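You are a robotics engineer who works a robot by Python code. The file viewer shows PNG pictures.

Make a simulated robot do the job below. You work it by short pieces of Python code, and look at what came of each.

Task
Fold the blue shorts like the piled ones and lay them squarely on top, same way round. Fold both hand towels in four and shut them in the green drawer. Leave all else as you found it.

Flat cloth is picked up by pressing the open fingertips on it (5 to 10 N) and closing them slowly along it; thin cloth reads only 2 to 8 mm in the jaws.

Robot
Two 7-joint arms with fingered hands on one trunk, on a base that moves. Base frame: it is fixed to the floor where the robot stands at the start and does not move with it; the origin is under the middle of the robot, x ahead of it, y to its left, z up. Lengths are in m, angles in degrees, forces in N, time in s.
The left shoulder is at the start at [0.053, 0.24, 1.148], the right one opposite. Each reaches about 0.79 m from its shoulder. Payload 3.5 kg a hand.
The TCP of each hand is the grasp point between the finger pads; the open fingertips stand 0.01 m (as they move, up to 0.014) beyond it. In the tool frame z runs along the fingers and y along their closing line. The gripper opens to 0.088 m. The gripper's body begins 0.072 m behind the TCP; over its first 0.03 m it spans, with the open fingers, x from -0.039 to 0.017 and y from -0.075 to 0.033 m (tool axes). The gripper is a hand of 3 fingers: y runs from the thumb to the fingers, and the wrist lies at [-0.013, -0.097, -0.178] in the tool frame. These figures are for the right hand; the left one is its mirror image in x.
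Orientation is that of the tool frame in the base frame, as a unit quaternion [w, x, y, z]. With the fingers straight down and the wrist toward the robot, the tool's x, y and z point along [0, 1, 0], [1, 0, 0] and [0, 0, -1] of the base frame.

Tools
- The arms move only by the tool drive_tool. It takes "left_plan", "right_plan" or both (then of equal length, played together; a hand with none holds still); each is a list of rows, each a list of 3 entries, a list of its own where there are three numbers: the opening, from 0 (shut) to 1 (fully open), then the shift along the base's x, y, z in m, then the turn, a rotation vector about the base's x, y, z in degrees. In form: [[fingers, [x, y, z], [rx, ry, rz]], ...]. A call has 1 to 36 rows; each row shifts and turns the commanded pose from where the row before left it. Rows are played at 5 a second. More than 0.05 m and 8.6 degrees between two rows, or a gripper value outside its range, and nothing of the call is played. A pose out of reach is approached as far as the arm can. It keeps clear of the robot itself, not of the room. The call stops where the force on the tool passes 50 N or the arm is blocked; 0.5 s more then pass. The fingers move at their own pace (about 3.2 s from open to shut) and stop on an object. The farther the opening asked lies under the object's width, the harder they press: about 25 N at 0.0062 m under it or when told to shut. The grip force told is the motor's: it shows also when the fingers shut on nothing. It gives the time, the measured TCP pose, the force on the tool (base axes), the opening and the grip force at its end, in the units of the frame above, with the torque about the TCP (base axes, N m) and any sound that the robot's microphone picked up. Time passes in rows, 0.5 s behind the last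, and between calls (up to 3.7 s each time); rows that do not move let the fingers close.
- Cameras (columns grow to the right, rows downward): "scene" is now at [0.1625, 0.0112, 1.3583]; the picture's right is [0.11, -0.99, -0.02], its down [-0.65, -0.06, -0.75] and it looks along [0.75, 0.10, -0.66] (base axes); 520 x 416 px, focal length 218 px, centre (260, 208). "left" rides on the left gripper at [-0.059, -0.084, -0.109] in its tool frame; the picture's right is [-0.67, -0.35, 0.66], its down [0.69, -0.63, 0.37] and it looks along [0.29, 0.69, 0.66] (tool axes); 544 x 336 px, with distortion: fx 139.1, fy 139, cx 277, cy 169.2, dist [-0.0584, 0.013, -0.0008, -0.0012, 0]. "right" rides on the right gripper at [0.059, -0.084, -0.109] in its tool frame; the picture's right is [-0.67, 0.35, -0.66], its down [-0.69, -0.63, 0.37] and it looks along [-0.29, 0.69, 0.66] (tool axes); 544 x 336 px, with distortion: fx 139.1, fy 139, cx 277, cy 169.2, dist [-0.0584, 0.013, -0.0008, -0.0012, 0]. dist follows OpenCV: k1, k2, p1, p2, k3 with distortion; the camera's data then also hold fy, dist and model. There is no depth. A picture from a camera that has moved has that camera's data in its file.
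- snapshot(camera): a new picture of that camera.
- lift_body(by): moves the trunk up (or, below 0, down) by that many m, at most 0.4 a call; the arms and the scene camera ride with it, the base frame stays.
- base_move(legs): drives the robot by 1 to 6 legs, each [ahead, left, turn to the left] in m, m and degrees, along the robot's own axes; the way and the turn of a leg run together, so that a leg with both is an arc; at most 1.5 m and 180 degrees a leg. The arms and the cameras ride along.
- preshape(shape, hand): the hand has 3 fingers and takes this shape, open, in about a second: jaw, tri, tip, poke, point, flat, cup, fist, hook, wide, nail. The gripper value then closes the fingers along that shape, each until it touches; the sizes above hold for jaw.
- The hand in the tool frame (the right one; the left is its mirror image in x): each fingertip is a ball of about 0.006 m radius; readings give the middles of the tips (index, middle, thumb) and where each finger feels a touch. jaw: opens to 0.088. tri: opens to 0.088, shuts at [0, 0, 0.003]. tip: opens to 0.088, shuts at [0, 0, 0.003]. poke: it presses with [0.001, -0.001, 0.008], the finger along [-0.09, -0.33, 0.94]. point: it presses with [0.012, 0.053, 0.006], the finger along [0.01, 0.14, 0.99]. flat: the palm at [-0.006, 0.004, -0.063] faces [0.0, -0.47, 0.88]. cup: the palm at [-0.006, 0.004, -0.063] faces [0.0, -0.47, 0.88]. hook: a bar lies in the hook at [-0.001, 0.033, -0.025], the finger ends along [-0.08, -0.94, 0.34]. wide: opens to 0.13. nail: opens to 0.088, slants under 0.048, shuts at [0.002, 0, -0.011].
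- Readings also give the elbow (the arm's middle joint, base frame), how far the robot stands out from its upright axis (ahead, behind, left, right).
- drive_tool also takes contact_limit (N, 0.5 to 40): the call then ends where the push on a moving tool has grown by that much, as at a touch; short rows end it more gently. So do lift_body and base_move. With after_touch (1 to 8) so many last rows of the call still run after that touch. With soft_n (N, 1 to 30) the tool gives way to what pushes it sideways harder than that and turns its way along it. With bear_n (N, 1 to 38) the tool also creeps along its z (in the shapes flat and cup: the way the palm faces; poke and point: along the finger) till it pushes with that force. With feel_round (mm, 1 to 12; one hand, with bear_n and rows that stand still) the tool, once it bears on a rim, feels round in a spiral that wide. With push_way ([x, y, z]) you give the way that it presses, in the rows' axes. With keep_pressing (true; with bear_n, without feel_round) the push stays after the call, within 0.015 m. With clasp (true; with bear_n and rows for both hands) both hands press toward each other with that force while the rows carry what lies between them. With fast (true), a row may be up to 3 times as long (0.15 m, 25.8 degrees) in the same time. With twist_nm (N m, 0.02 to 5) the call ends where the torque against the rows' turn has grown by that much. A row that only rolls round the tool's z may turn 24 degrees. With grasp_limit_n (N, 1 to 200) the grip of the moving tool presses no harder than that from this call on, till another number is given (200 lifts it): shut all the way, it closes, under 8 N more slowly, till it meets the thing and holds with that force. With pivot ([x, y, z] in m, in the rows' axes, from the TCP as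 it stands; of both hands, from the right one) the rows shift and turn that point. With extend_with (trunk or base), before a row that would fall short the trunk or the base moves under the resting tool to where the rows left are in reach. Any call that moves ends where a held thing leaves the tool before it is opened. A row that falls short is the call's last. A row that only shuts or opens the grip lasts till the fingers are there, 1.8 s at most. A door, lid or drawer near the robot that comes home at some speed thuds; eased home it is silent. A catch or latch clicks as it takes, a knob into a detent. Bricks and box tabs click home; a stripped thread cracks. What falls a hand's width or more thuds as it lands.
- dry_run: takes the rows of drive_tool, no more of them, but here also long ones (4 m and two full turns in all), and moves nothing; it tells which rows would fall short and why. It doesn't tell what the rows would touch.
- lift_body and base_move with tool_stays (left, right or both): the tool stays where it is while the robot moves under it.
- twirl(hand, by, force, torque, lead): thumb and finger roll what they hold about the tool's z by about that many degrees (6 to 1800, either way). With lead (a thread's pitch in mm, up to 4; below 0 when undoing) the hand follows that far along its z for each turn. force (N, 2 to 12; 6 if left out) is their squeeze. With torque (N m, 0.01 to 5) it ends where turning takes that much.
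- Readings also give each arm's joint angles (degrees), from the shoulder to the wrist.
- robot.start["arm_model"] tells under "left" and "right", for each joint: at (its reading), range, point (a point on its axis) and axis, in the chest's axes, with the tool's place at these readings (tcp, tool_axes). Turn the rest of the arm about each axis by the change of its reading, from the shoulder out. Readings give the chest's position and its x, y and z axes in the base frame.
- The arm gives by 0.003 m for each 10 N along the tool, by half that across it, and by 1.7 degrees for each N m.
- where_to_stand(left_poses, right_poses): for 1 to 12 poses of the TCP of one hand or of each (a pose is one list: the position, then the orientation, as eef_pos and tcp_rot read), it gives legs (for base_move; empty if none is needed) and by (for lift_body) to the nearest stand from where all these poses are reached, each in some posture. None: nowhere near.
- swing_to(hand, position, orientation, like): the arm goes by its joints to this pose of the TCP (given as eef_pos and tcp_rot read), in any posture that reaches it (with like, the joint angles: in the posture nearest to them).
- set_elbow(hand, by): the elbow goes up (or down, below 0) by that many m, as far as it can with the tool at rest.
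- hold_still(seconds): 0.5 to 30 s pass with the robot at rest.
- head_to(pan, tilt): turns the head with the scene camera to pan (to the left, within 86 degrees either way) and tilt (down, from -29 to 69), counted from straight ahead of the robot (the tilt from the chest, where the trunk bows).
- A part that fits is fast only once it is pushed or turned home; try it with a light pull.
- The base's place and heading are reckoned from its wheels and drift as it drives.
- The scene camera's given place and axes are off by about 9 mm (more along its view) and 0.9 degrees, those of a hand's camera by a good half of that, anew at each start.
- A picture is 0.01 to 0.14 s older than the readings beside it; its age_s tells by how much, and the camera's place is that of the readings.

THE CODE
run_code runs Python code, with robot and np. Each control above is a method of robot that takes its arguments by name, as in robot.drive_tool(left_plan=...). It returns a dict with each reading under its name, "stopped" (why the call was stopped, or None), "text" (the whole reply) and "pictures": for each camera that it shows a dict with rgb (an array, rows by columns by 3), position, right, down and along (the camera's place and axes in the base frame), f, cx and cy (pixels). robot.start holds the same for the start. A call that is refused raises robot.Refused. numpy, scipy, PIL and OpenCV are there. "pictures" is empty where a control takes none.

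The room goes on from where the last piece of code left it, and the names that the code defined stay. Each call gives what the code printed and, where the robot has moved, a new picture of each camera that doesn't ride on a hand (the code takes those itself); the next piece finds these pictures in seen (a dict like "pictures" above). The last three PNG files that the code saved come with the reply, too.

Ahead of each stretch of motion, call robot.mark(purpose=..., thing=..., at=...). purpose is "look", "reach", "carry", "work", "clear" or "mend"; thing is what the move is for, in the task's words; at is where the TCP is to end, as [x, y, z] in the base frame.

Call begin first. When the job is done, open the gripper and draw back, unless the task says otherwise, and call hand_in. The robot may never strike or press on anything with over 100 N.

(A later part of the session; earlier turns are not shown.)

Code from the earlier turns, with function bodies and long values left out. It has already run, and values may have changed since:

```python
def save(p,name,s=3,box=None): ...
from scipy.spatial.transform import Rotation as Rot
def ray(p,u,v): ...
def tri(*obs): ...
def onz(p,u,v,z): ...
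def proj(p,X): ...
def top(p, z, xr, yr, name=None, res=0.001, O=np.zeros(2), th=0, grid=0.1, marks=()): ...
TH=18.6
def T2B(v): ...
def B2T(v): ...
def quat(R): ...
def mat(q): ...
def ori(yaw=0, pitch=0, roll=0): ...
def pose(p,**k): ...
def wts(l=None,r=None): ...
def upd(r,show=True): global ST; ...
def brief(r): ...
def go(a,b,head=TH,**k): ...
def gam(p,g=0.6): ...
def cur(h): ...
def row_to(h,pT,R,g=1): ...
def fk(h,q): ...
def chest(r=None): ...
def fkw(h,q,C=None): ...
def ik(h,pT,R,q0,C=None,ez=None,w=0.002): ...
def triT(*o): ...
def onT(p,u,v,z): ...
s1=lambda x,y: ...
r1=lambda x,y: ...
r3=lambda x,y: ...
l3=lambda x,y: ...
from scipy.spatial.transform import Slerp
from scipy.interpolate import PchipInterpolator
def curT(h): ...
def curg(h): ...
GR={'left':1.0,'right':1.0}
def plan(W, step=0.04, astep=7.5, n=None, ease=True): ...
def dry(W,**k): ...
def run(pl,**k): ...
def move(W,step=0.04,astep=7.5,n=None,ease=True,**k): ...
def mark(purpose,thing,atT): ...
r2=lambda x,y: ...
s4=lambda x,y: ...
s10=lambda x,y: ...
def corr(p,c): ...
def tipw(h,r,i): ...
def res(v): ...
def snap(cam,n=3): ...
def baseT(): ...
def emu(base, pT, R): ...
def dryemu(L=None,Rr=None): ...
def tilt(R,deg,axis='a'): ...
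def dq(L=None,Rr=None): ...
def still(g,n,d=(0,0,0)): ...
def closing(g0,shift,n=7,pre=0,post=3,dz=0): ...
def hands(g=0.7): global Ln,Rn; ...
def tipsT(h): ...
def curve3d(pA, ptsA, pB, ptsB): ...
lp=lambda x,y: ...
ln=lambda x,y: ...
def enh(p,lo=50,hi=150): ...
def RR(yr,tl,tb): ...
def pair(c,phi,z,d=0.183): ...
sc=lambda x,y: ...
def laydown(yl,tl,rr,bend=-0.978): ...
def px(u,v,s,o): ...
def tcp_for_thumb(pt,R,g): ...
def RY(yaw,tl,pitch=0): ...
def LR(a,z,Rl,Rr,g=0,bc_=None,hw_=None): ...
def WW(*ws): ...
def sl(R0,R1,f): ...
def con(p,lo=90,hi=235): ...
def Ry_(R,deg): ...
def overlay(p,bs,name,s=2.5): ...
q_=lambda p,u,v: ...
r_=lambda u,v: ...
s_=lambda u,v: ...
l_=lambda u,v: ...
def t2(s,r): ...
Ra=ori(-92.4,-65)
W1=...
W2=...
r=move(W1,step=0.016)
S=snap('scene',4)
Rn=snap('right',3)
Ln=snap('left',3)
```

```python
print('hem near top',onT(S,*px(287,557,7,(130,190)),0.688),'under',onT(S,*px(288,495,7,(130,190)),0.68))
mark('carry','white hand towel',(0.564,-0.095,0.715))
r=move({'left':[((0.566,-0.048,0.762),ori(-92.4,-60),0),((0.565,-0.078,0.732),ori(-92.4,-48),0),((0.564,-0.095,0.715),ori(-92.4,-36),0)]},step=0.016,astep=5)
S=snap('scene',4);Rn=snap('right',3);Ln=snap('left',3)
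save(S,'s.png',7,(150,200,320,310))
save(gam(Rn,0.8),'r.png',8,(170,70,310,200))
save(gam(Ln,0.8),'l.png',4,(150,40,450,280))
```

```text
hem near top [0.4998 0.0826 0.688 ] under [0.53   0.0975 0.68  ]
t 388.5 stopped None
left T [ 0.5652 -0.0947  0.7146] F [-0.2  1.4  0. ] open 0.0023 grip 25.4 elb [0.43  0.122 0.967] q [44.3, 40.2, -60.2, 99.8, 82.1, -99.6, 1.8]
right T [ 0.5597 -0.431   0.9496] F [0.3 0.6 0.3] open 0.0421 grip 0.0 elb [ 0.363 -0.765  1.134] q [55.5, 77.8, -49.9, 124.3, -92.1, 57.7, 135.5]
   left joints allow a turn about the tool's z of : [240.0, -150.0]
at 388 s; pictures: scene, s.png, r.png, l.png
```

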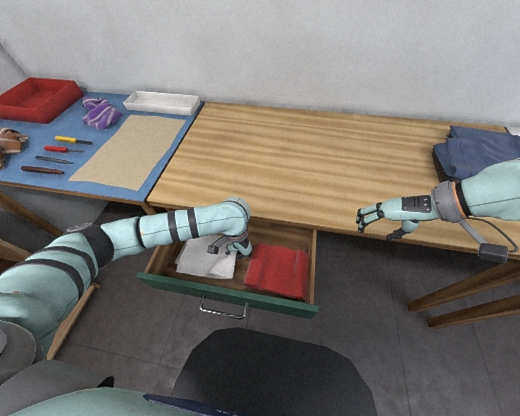

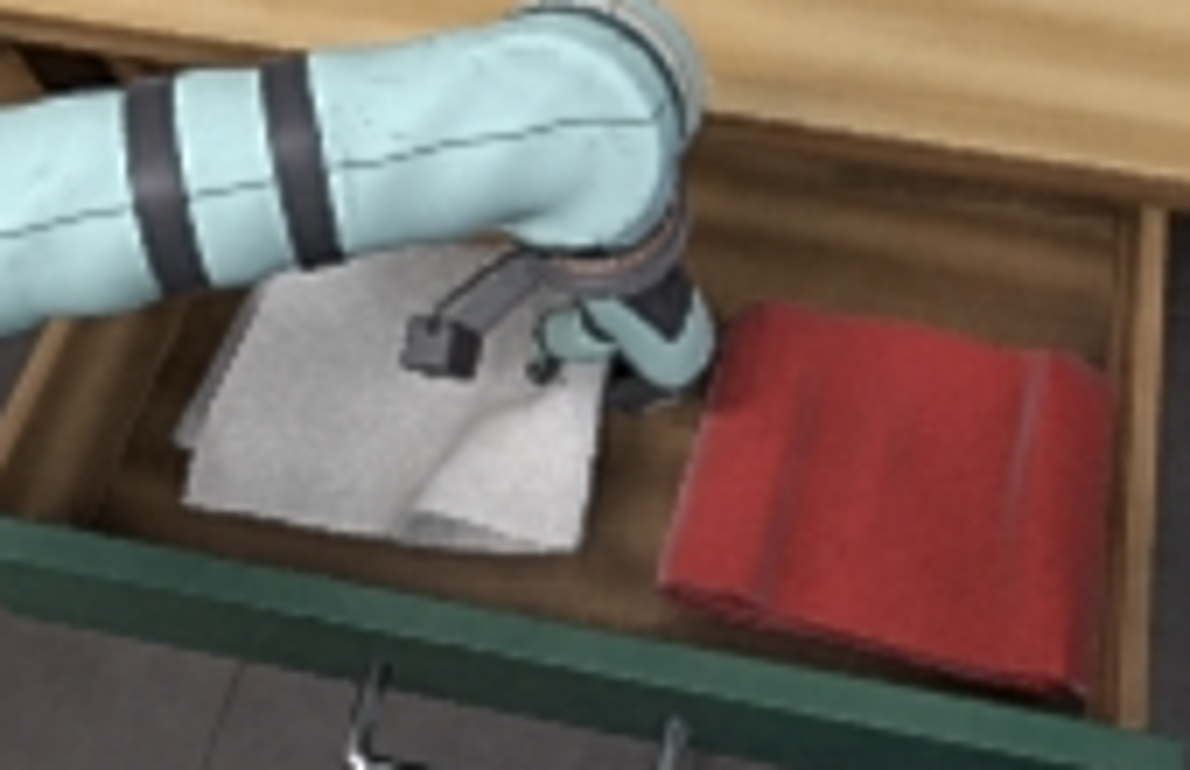

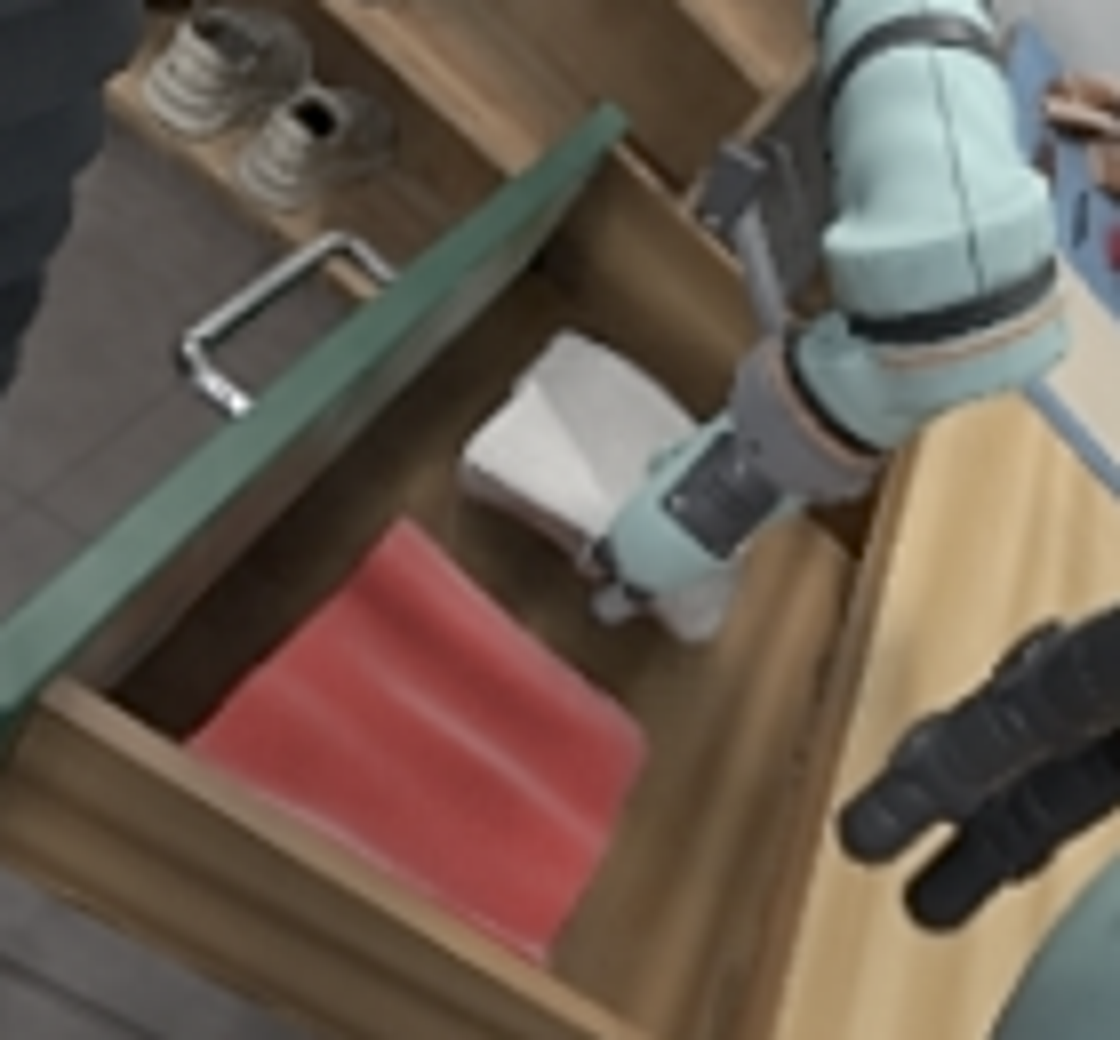

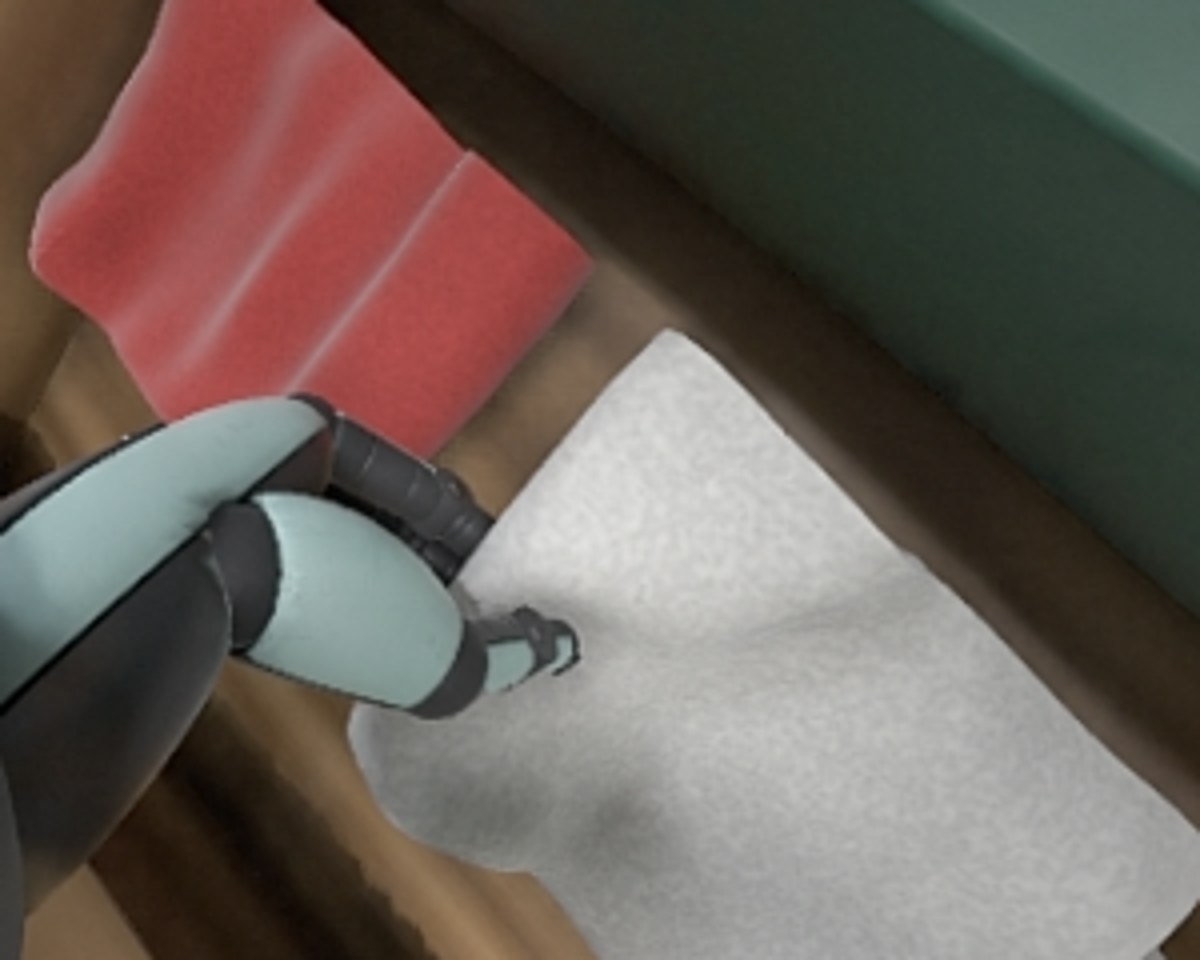

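```python
top(gam(S,0.8),0.683,(0.44,0.72),(-0.36,0.14),'t.png',res=0.0004,th=TH,grid=0.05)
top(gam(Ln,0.8),0.683,(0.44,0.72),(-0.36,0.14),'t2.png',res=0.0004,th=TH,grid=0.05)
save(gam(Ln,0.8),'l.png',4,(230,130,544,336))
```

```text
at 388 s; pictures: t.png, t2.png, l.png
```

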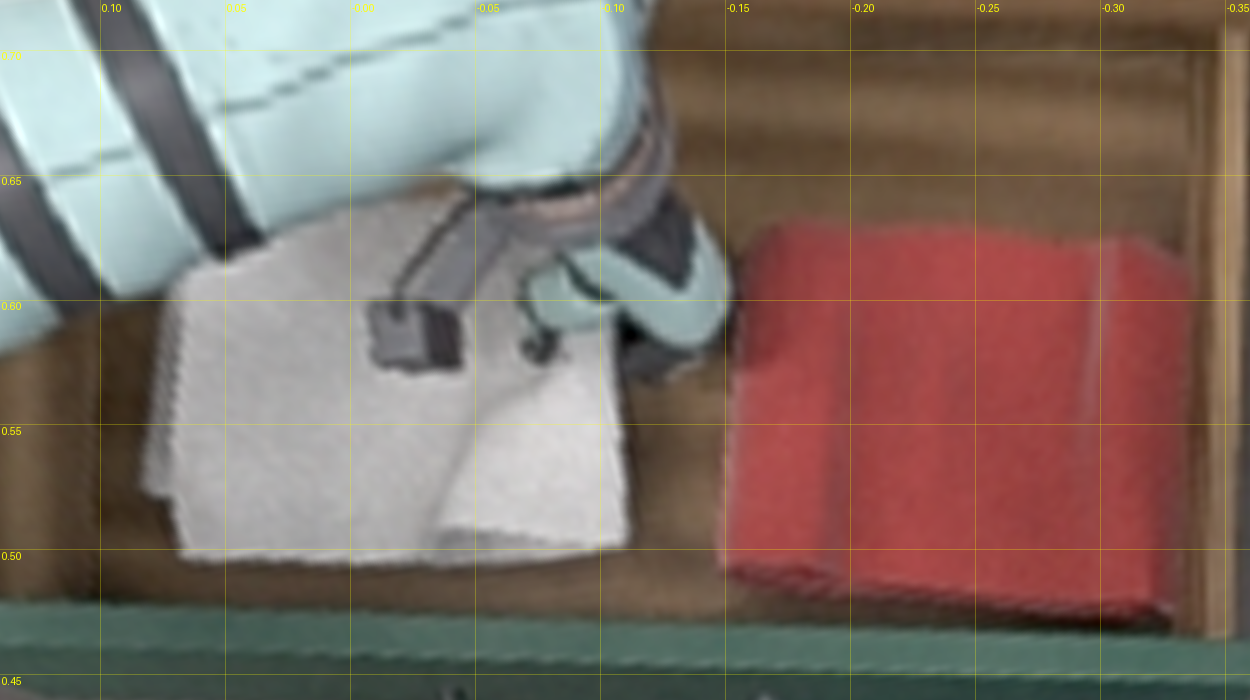

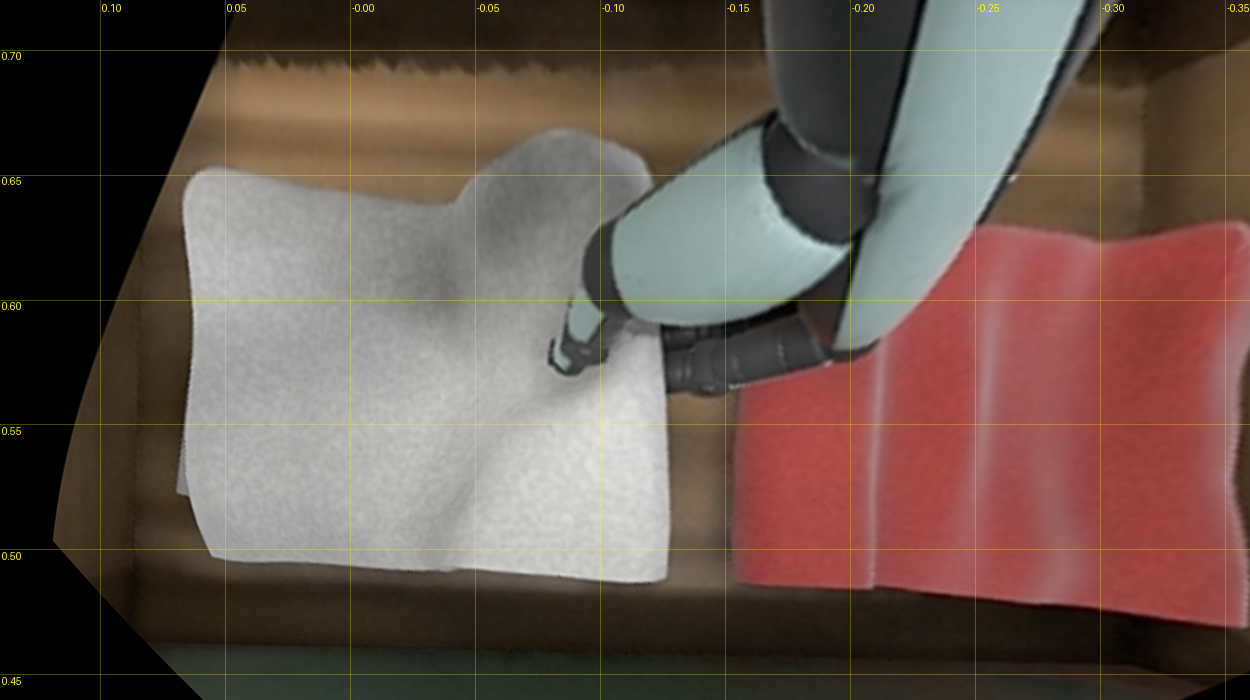

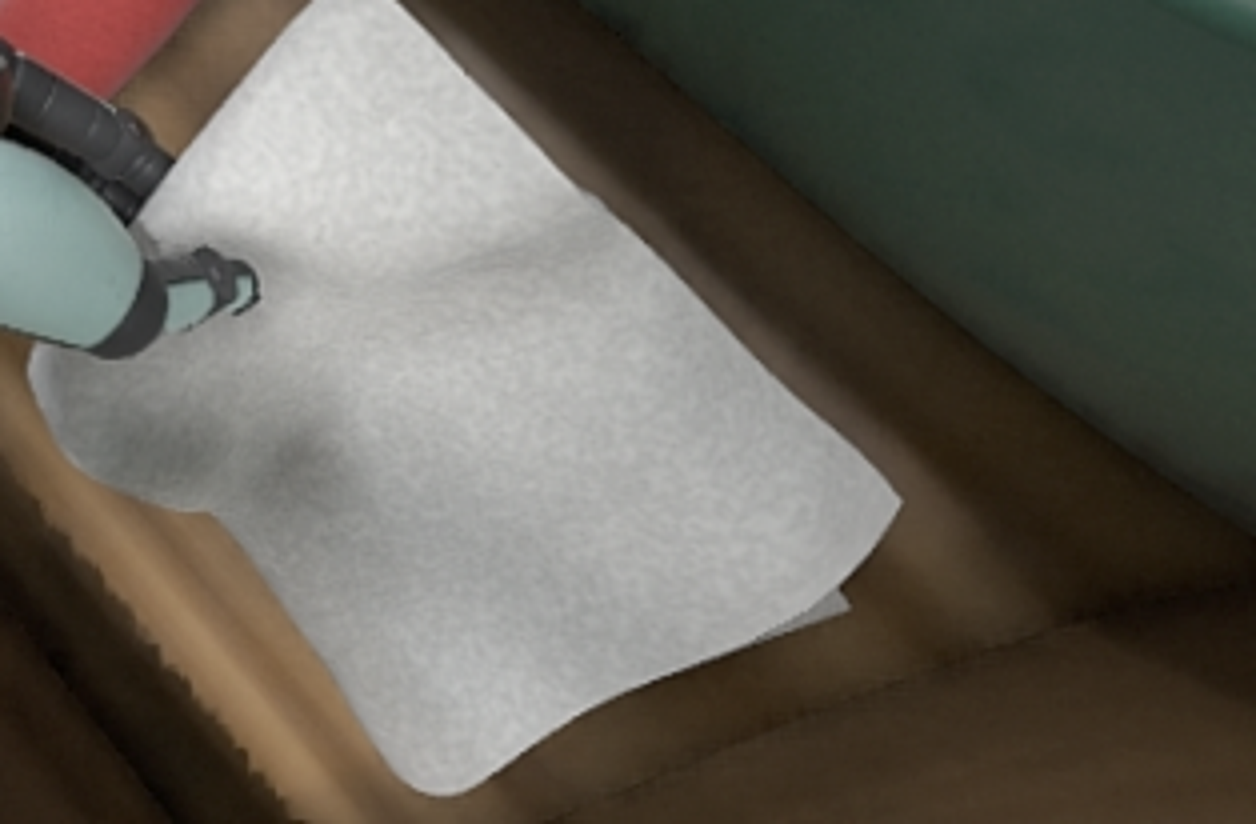

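```python
S=snap('scene',12);Rn=snap('right',8)
def stretch(p,lo,hi):
    q=dict(p);q['rgb']=np.clip((p['rgb'].astype(float)-lo)/(hi-lo)*255,0,255).astype('u1');return q
save(stretch(S,20,220),'s.png',16,(168,232,248,286))
save(stretch(Rn,20,230),'r.png',16,(215,100,275,160))
Ln=snap('left',6)
save(stretch(Ln,30,220),'l.png',12,(390,220,480,310))
```

```text
at 388 s; pictures: s.png, r.png, l.png
```

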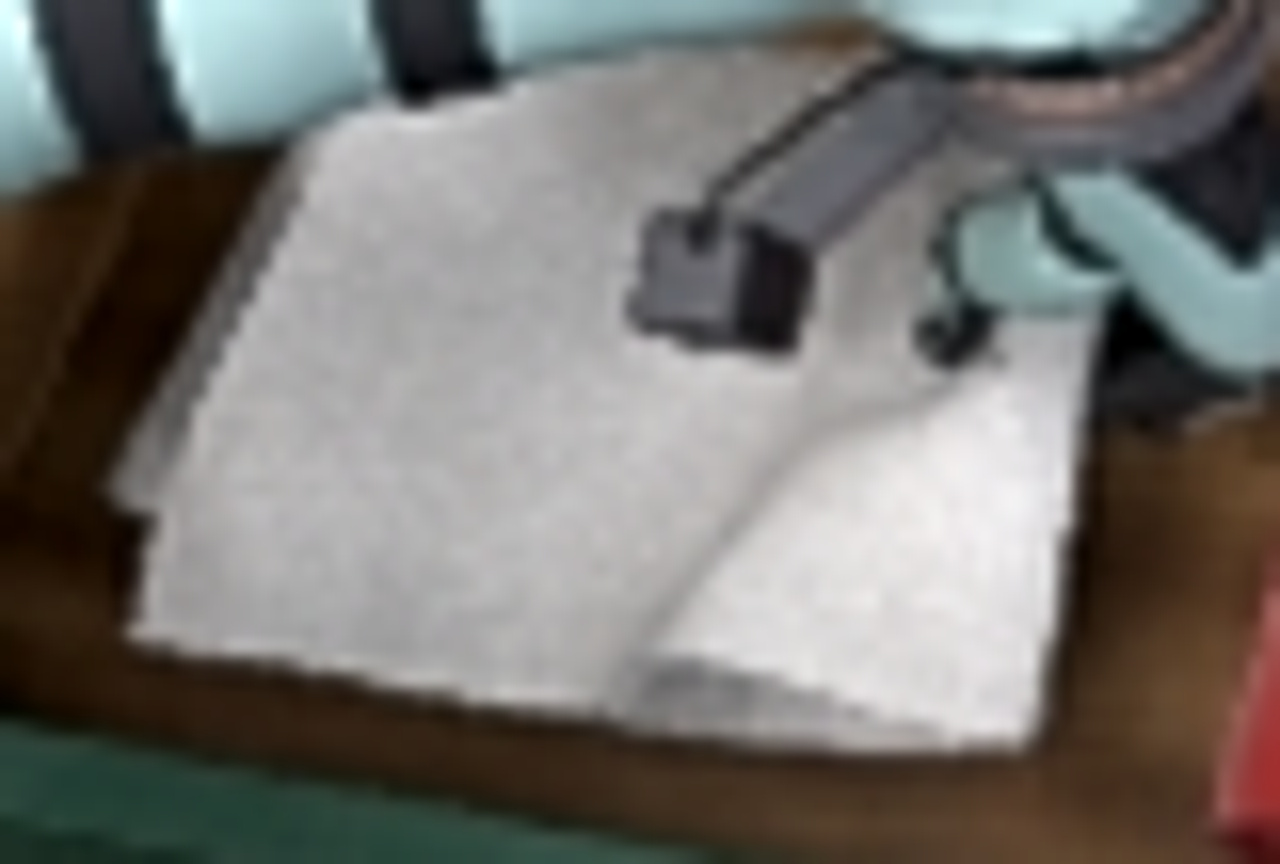

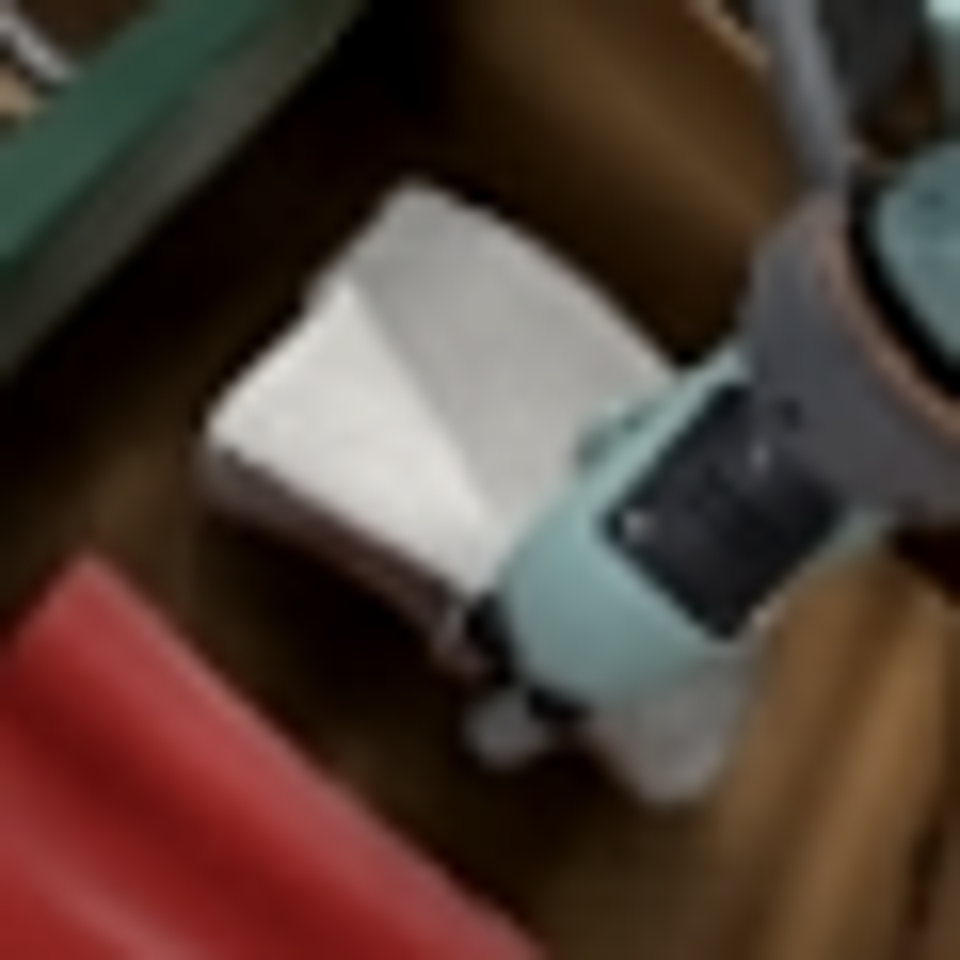

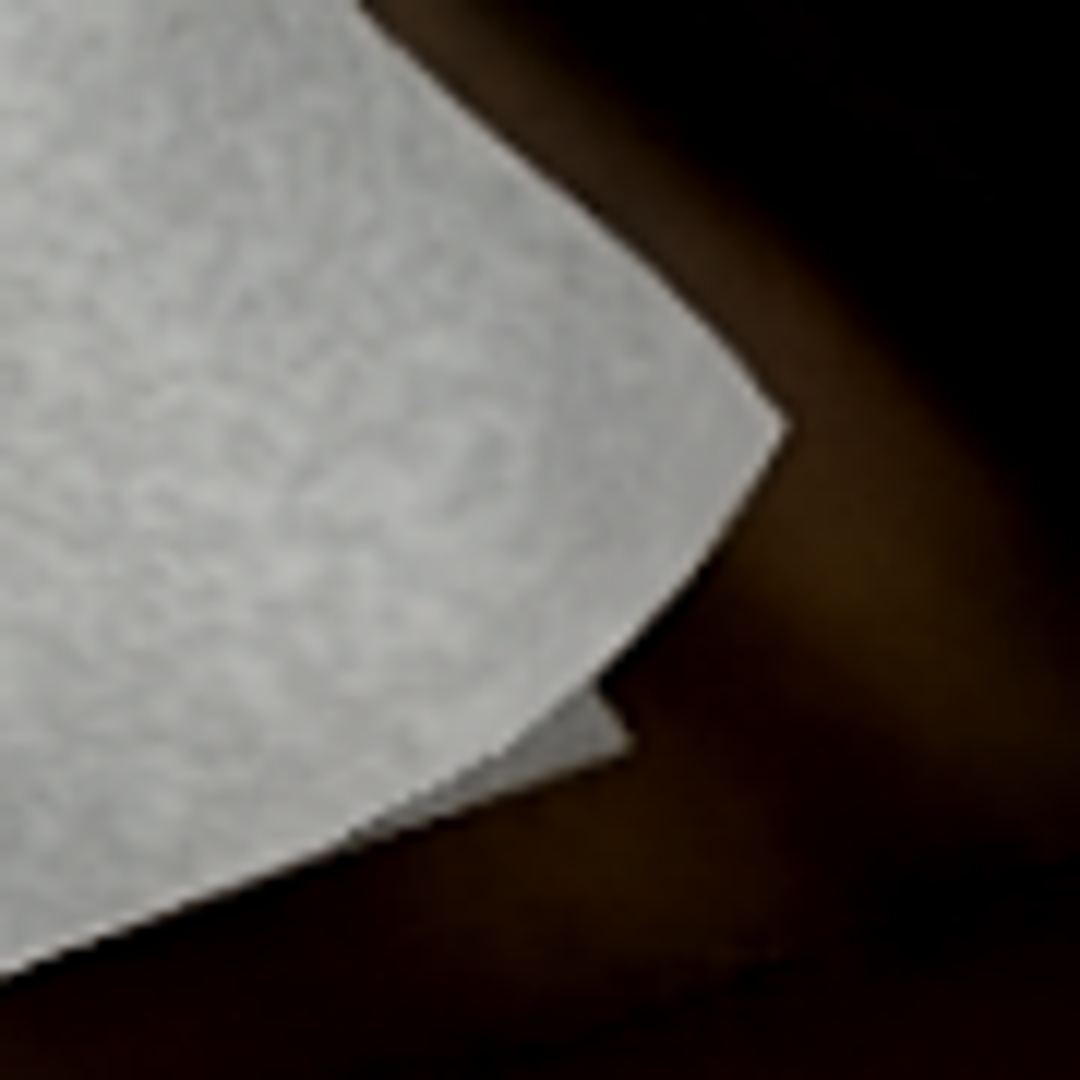

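```python
print('peek',triT((S,*px(108,492,16,(168,232))),(Ln,*px(632,745,12,(390,220)))))
print('top',triT((S,*px(128,635,16,(168,232))),(Ln,*px(792,425,12,(390,220)))))
print('fold near',triT((S,*px(1035,748,16,(168,232))),(Ln,*px(668,328,4,(150,40)))), triT((S,*px(1035,748,16,(168,232))),(Rn,*px(205,430,16,(215,100)))))
print('far top corner', onT(Ln,*px(440,795,4,(230,130)),0.69),onT(Ln,*px(440,795,4,(230,130)),0.695))
print(tipsT('left'))
```

```text
peek (array([0.5268, 0.0885, 0.667 ]), [0.0033, 0.0033])
top (array([0.4983, 0.0708, 0.6703]), [0.0036, 0.0036])
fold near (array([ 0.4931, -0.1184,  0.7147]), [0.0007, 0.0007]) (array([ 0.4911, -0.119 ,  0.7211]), [0.0004, 0.0004])
far top corner [0.6403 0.0583 0.69  ] [0.6362 0.0534 0.695 ]
[array([ 0.55903035, -0.09818765,  0.70753287]), array([ 0.57396775, -0.09984852,  0.70745674]), array([ 0.56284724, -0.08555425,  0.71662124])]
at 388 s; pictures: none, as the robot has not moved
```

```python
print('red near-left',triT((S,*px(660,585,7,(150,200))),(Rn,*px(402,517,8,(170,70))),(Ln,*px(594,266,4,(150,40)))))
print('red far-left',triT((S,*px(755,305,7,(150,200))),(Rn,*px(645,745,8,(170,70)))))
print('red far-right',triT((S,*px(1108,385,7,(150,200))),(Ln,*px(32,255,4,(150,40)))))
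save(gam(Ln,0.7),'l.png',7,(140,10,320,170))
save(gam(S,0.7),'s.png',14,(238,234,322,310))
save(gam(Rn,0.7),'r.png',12,(180,125,265,205))
```

```text
red near-left (array([ 0.4889, -0.149 ,  0.6988]), [0.0024, 0.0023, 0.0024])
red far-left (array([ 0.6221, -0.1697,  0.6951]), [0.0002, 0.0002])
red far-right (array([ 0.6096, -0.3318,  0.6984]), [0.005, 0.005])
at 388 s; pictures: l.png, s.png, r.png
```

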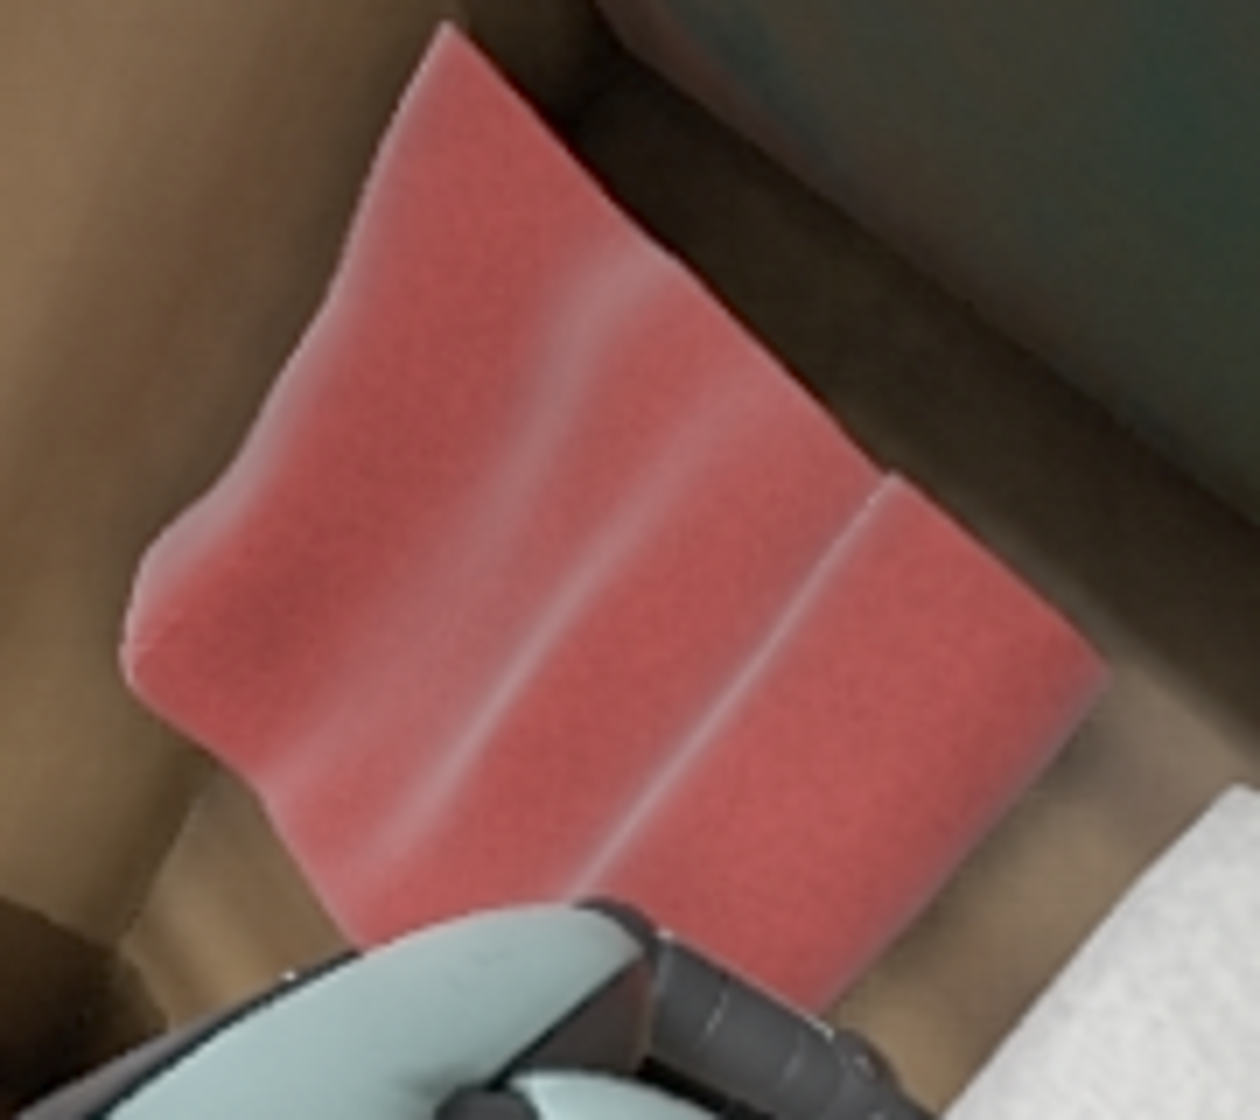

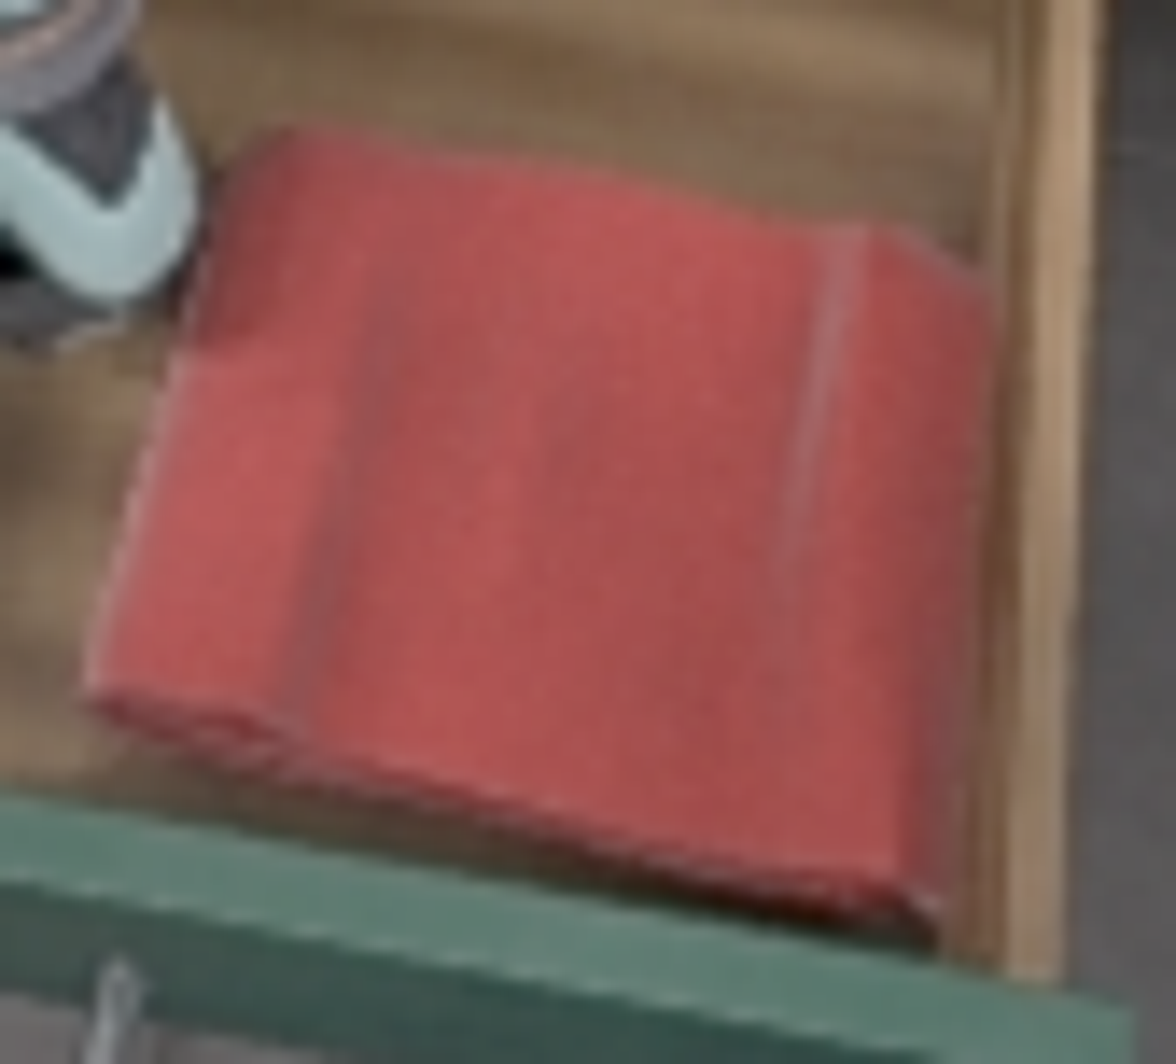

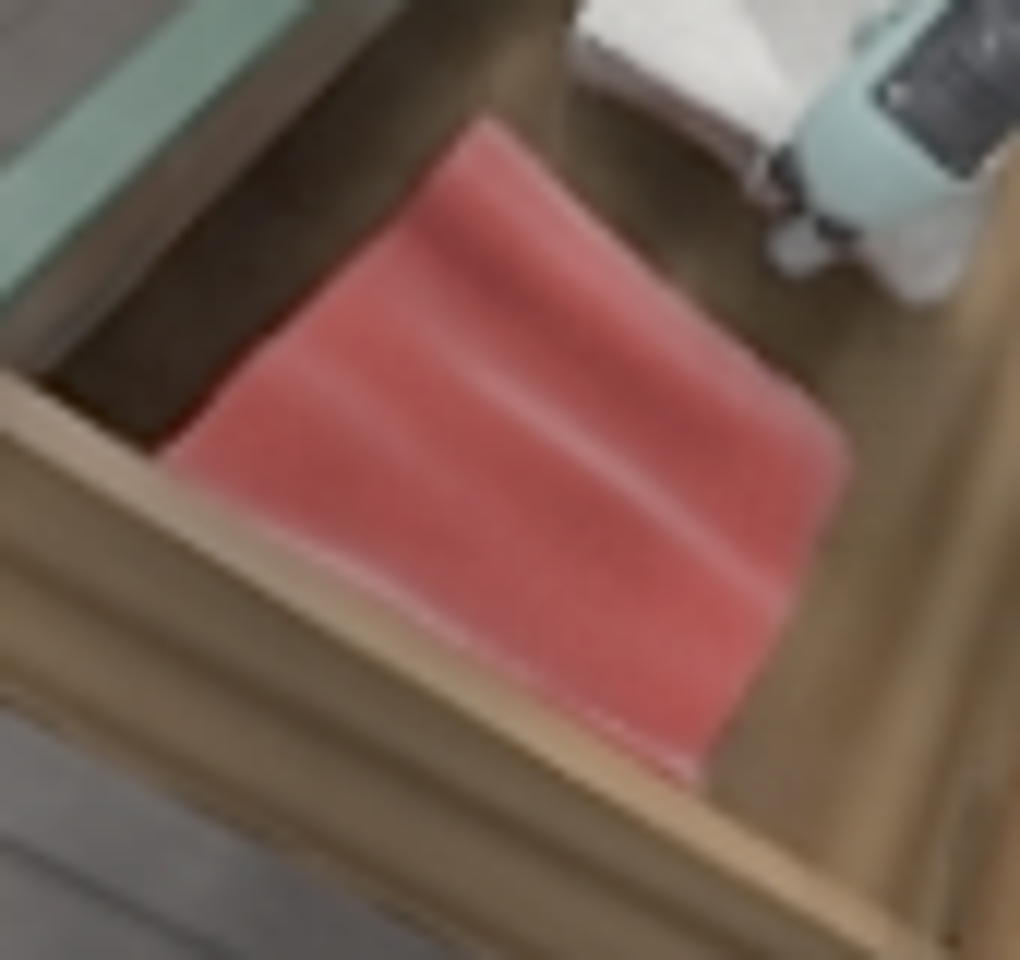

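```python
Wa={'left':[((0.565,-0.090,0.701),ori(-92.4,-26),0)]}
Wb={'left':[((0.565,-0.090,0.701),ori(-92.4,-26),0),((0.565,-0.093,0.701),ori(-92.4,-22),0.16),((0.565,-0.104,0.703),ori(-92.4,-15),0.30),((0.565,-0.122,0.712),ori(-92.4,-6),0.38),((0.563,-0.145,0.738),ori(-92.4,0),0.38),((0.558,-0.185,0.745),ori(-92.4,0),0.38)]}
t=dry(Wb,step=0.01,astep=3)
t=dry({'left':Wb['left']+[((0.555,-0.215,0.69),ori(-92.4,0),0.38),((0.556,-0.195,0.685),ori(-92.4,0),0.38)]},step=0.03)
```

```text
20 rows: every row is in reach
11 rows: every row is in reach
at 388 s; pictures: scene
```

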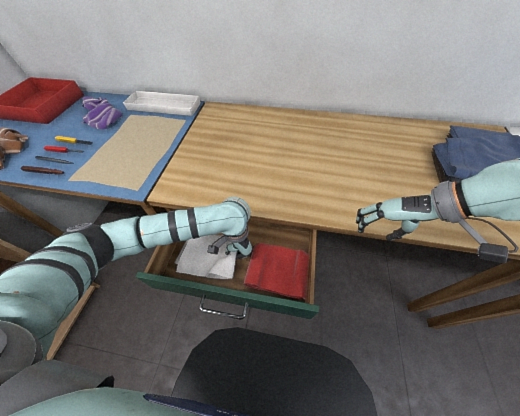

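```python
def timed(h,W,ns):
    p,R=cur(h);P=[B2T(p)]+[np.array(w[0],float) for w in W];Rs=[R]+[w[1] for w in W];G=[GR[h]]+[w[2] for w in W]
    tk=np.r_[0,np.cumsum(ns)];t=np.arange(tk[-1]+1)
    Pi=PchipInterpolator(tk,np.array(P))(t);Ri=Slerp(tk,Rot.from_matrix(np.array(Rs)))(t);Gi=np.interp(t,tk,G)
    return {h+'_plan':[[float(Gi[i+1]),[float(v) for v in T2B(Pi[i+1]-Pi[i])],[float(v) for v in (Ri[i+1]*Ri[i].inv()).as_rotvec(degrees=True)]] for i in range(len(t)-1)]}
mark('carry','white hand towel',(0.565,-0.090,0.701))
r=run(timed('left',Wb['left'][:1],[4]))
mark('clear','white hand towel',(0.558,-0.185,0.745))
r=run(timed('left',Wb['left'][1:],[3,3,3,4,4]))
S=snap('scene',6);Rn=snap('right',3);Ln=snap('left',3)
save(S,'s.png',7,(150,200,320,310))
save(gam(Rn,0.8),'r.png',8,(170,70,310,200))
save(gam(Ln,0.8),'l.png',2.5)
```

```text
t 389.7 stopped None
left T [ 0.5646 -0.0911  0.703 ] F [-0.3  0.3  3.6] open 0.0021 grip 25.3 elb [0.404 0.145 0.961] q [38.3, 43.5, -54.4, 99.9, 81.9, -87.2, -10.8]
right T [ 0.5593 -0.431   0.9498] F [0.3 0.6 0.3] open 0.0421 grip 0.1 elb [ 0.363 -0.765  1.134] q [55.5, 77.8, -49.9, 124.2, -92.1, 57.7, 135.4]
   left joints allow a turn about the tool's z of : [230.0, -150.0]
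t 393.5 stopped None
left T [ 0.558  -0.1841  0.7434] F [ 0.5  0.8 -1. ] open 0.0322 grip 0.0 elb [0.394 0.135 0.944] q [34.9, 40.1, -47.4, 102.6, 90.7, -72.3, -23.3]
right T [ 0.5597 -0.4311  0.9497] F [0.3 0.6 0.3] open 0.0421 grip 0.0 elb [ 0.363 -0.765  1.134] q [55.5, 77.8, -49.9, 124.3, -92.1, 57.7, 135.5]
   left joints allow a turn about the tool's z of : [220.0, -120.0]
at 394 s; pictures: scene, s.png, r.png, l.png
```

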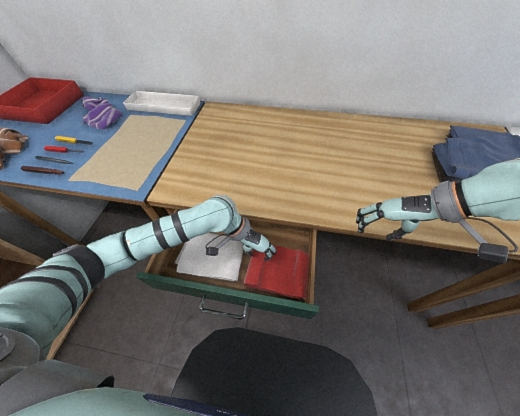

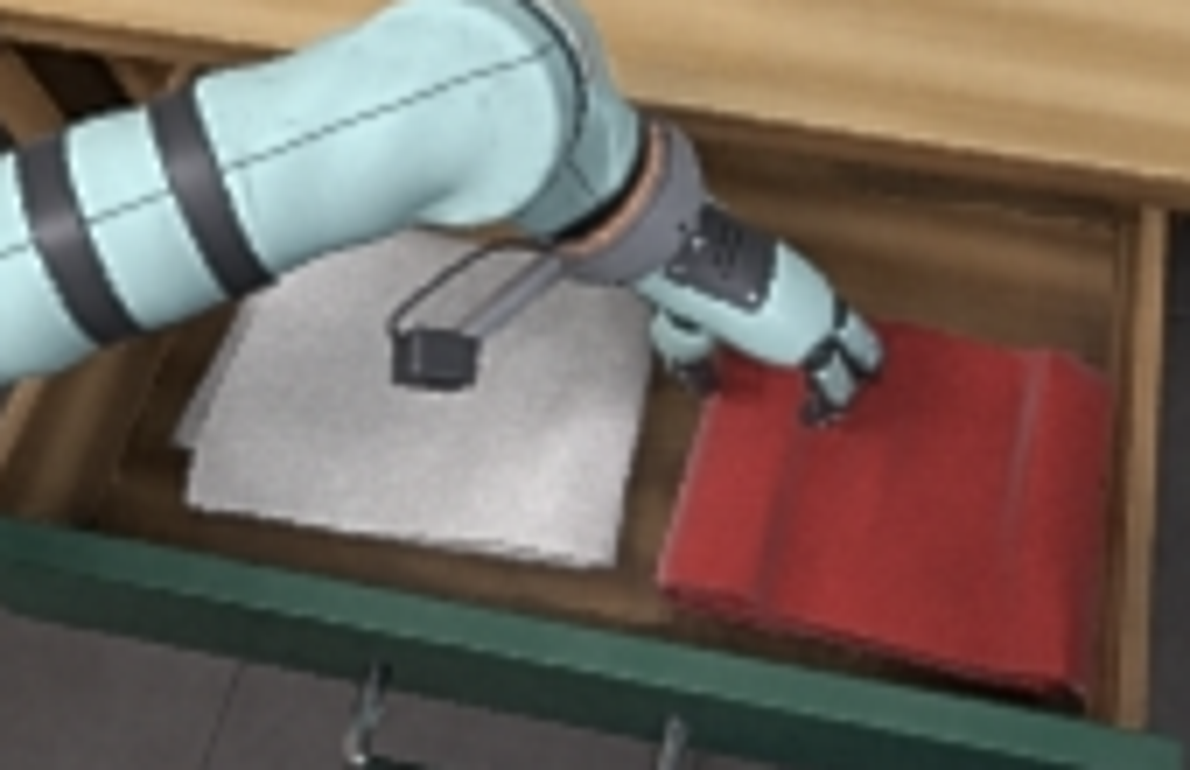

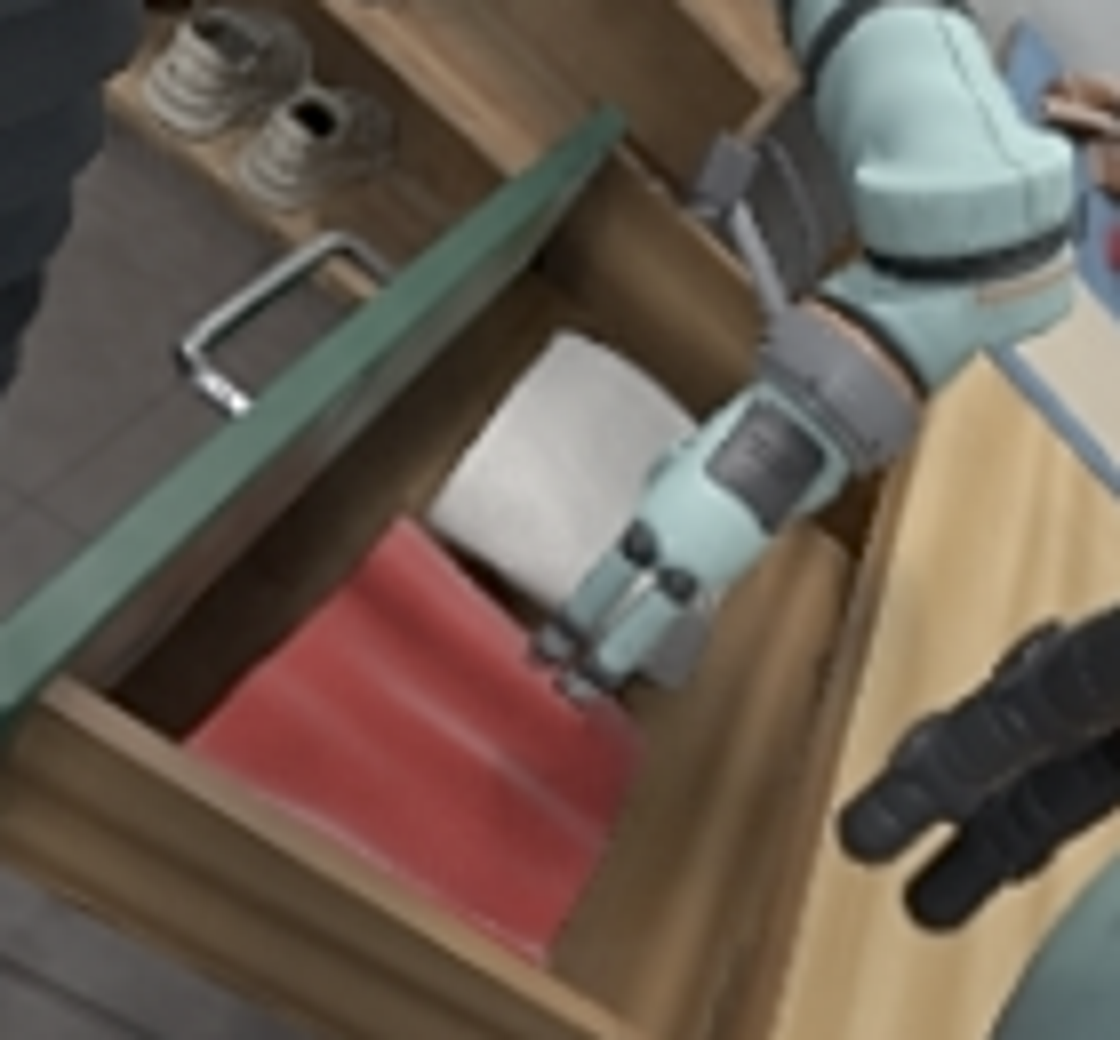

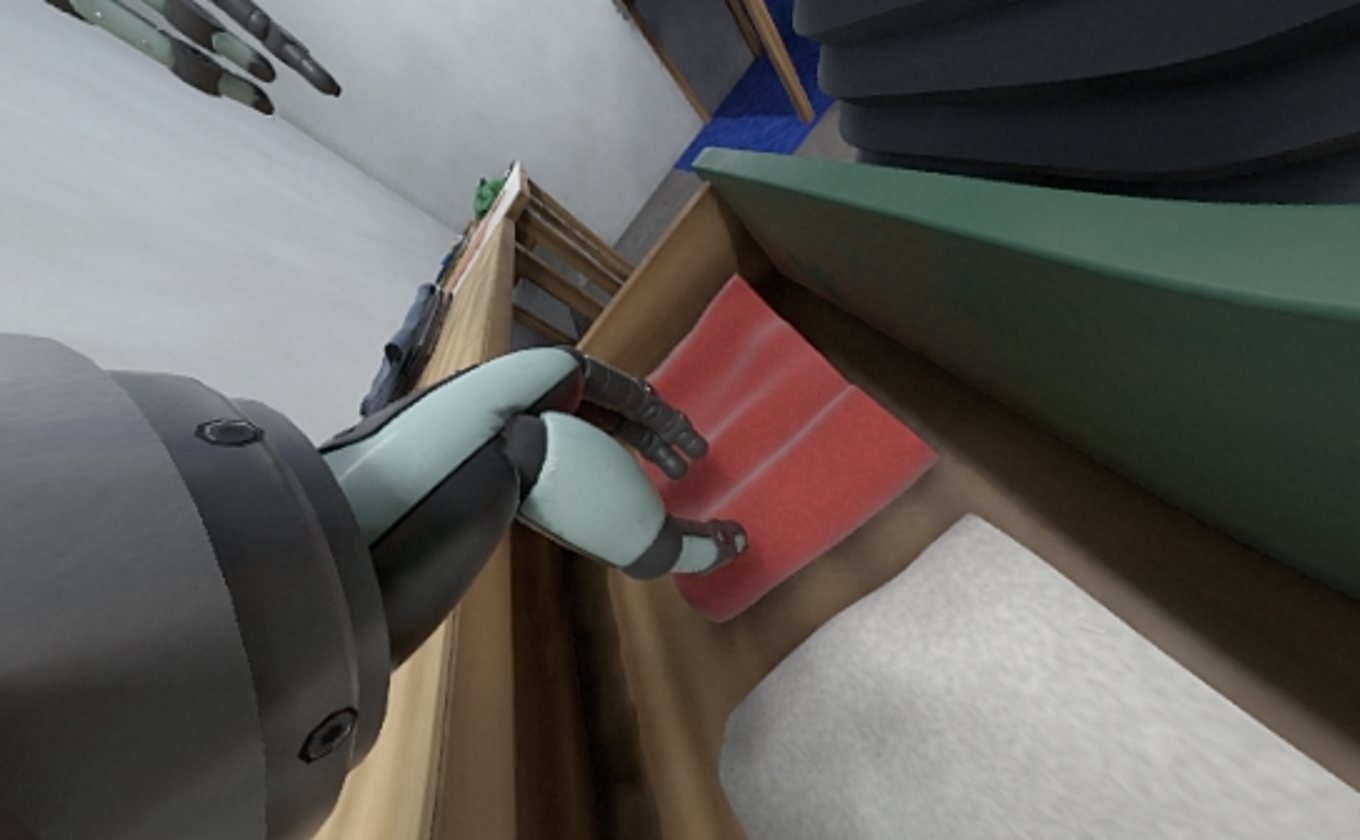

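```python
top(gam(S,0.8),0.688,(0.44,0.72),(-0.36,0.14),'t.png',res=0.0004,th=TH,grid=0.05)
top(gam(Ln,0.8),0.688,(0.44,0.72),(-0.36,0.14),'t2.png',res=0.0004,th=TH,grid=0.05)
print('white fold near',triT((S,*px(613,566,7,(150,200))),(Rn,*px(428,517,8,(170,70))),(Ln,*px(970,514,2.5,(0,0)))))
print('red near-left',triT((S,*px(660,585,7,(150,200))),(Rn,*px(402,517,8,(170,70))),(Ln,*px(938,457,2.5,(0,0)))))
print('red near-right hump',triT((S,*px(900,865,14,(238,234))),(Ln,*px(737,274,2.5,(0,0)))))
```

```text
white fold near (array([ 0.4959, -0.1314,  0.6933]), [0.0022, 0.0005, 0.0023])
red near-left (array([ 0.4883, -0.1517,  0.7027]), [0.001, 0.0011, 0.0018])
red near-right hump (array([ 0.4755, -0.3173,  0.7118]), [0.0001, 0.0001])
at 394 s; pictures: t.png, t2.png
```

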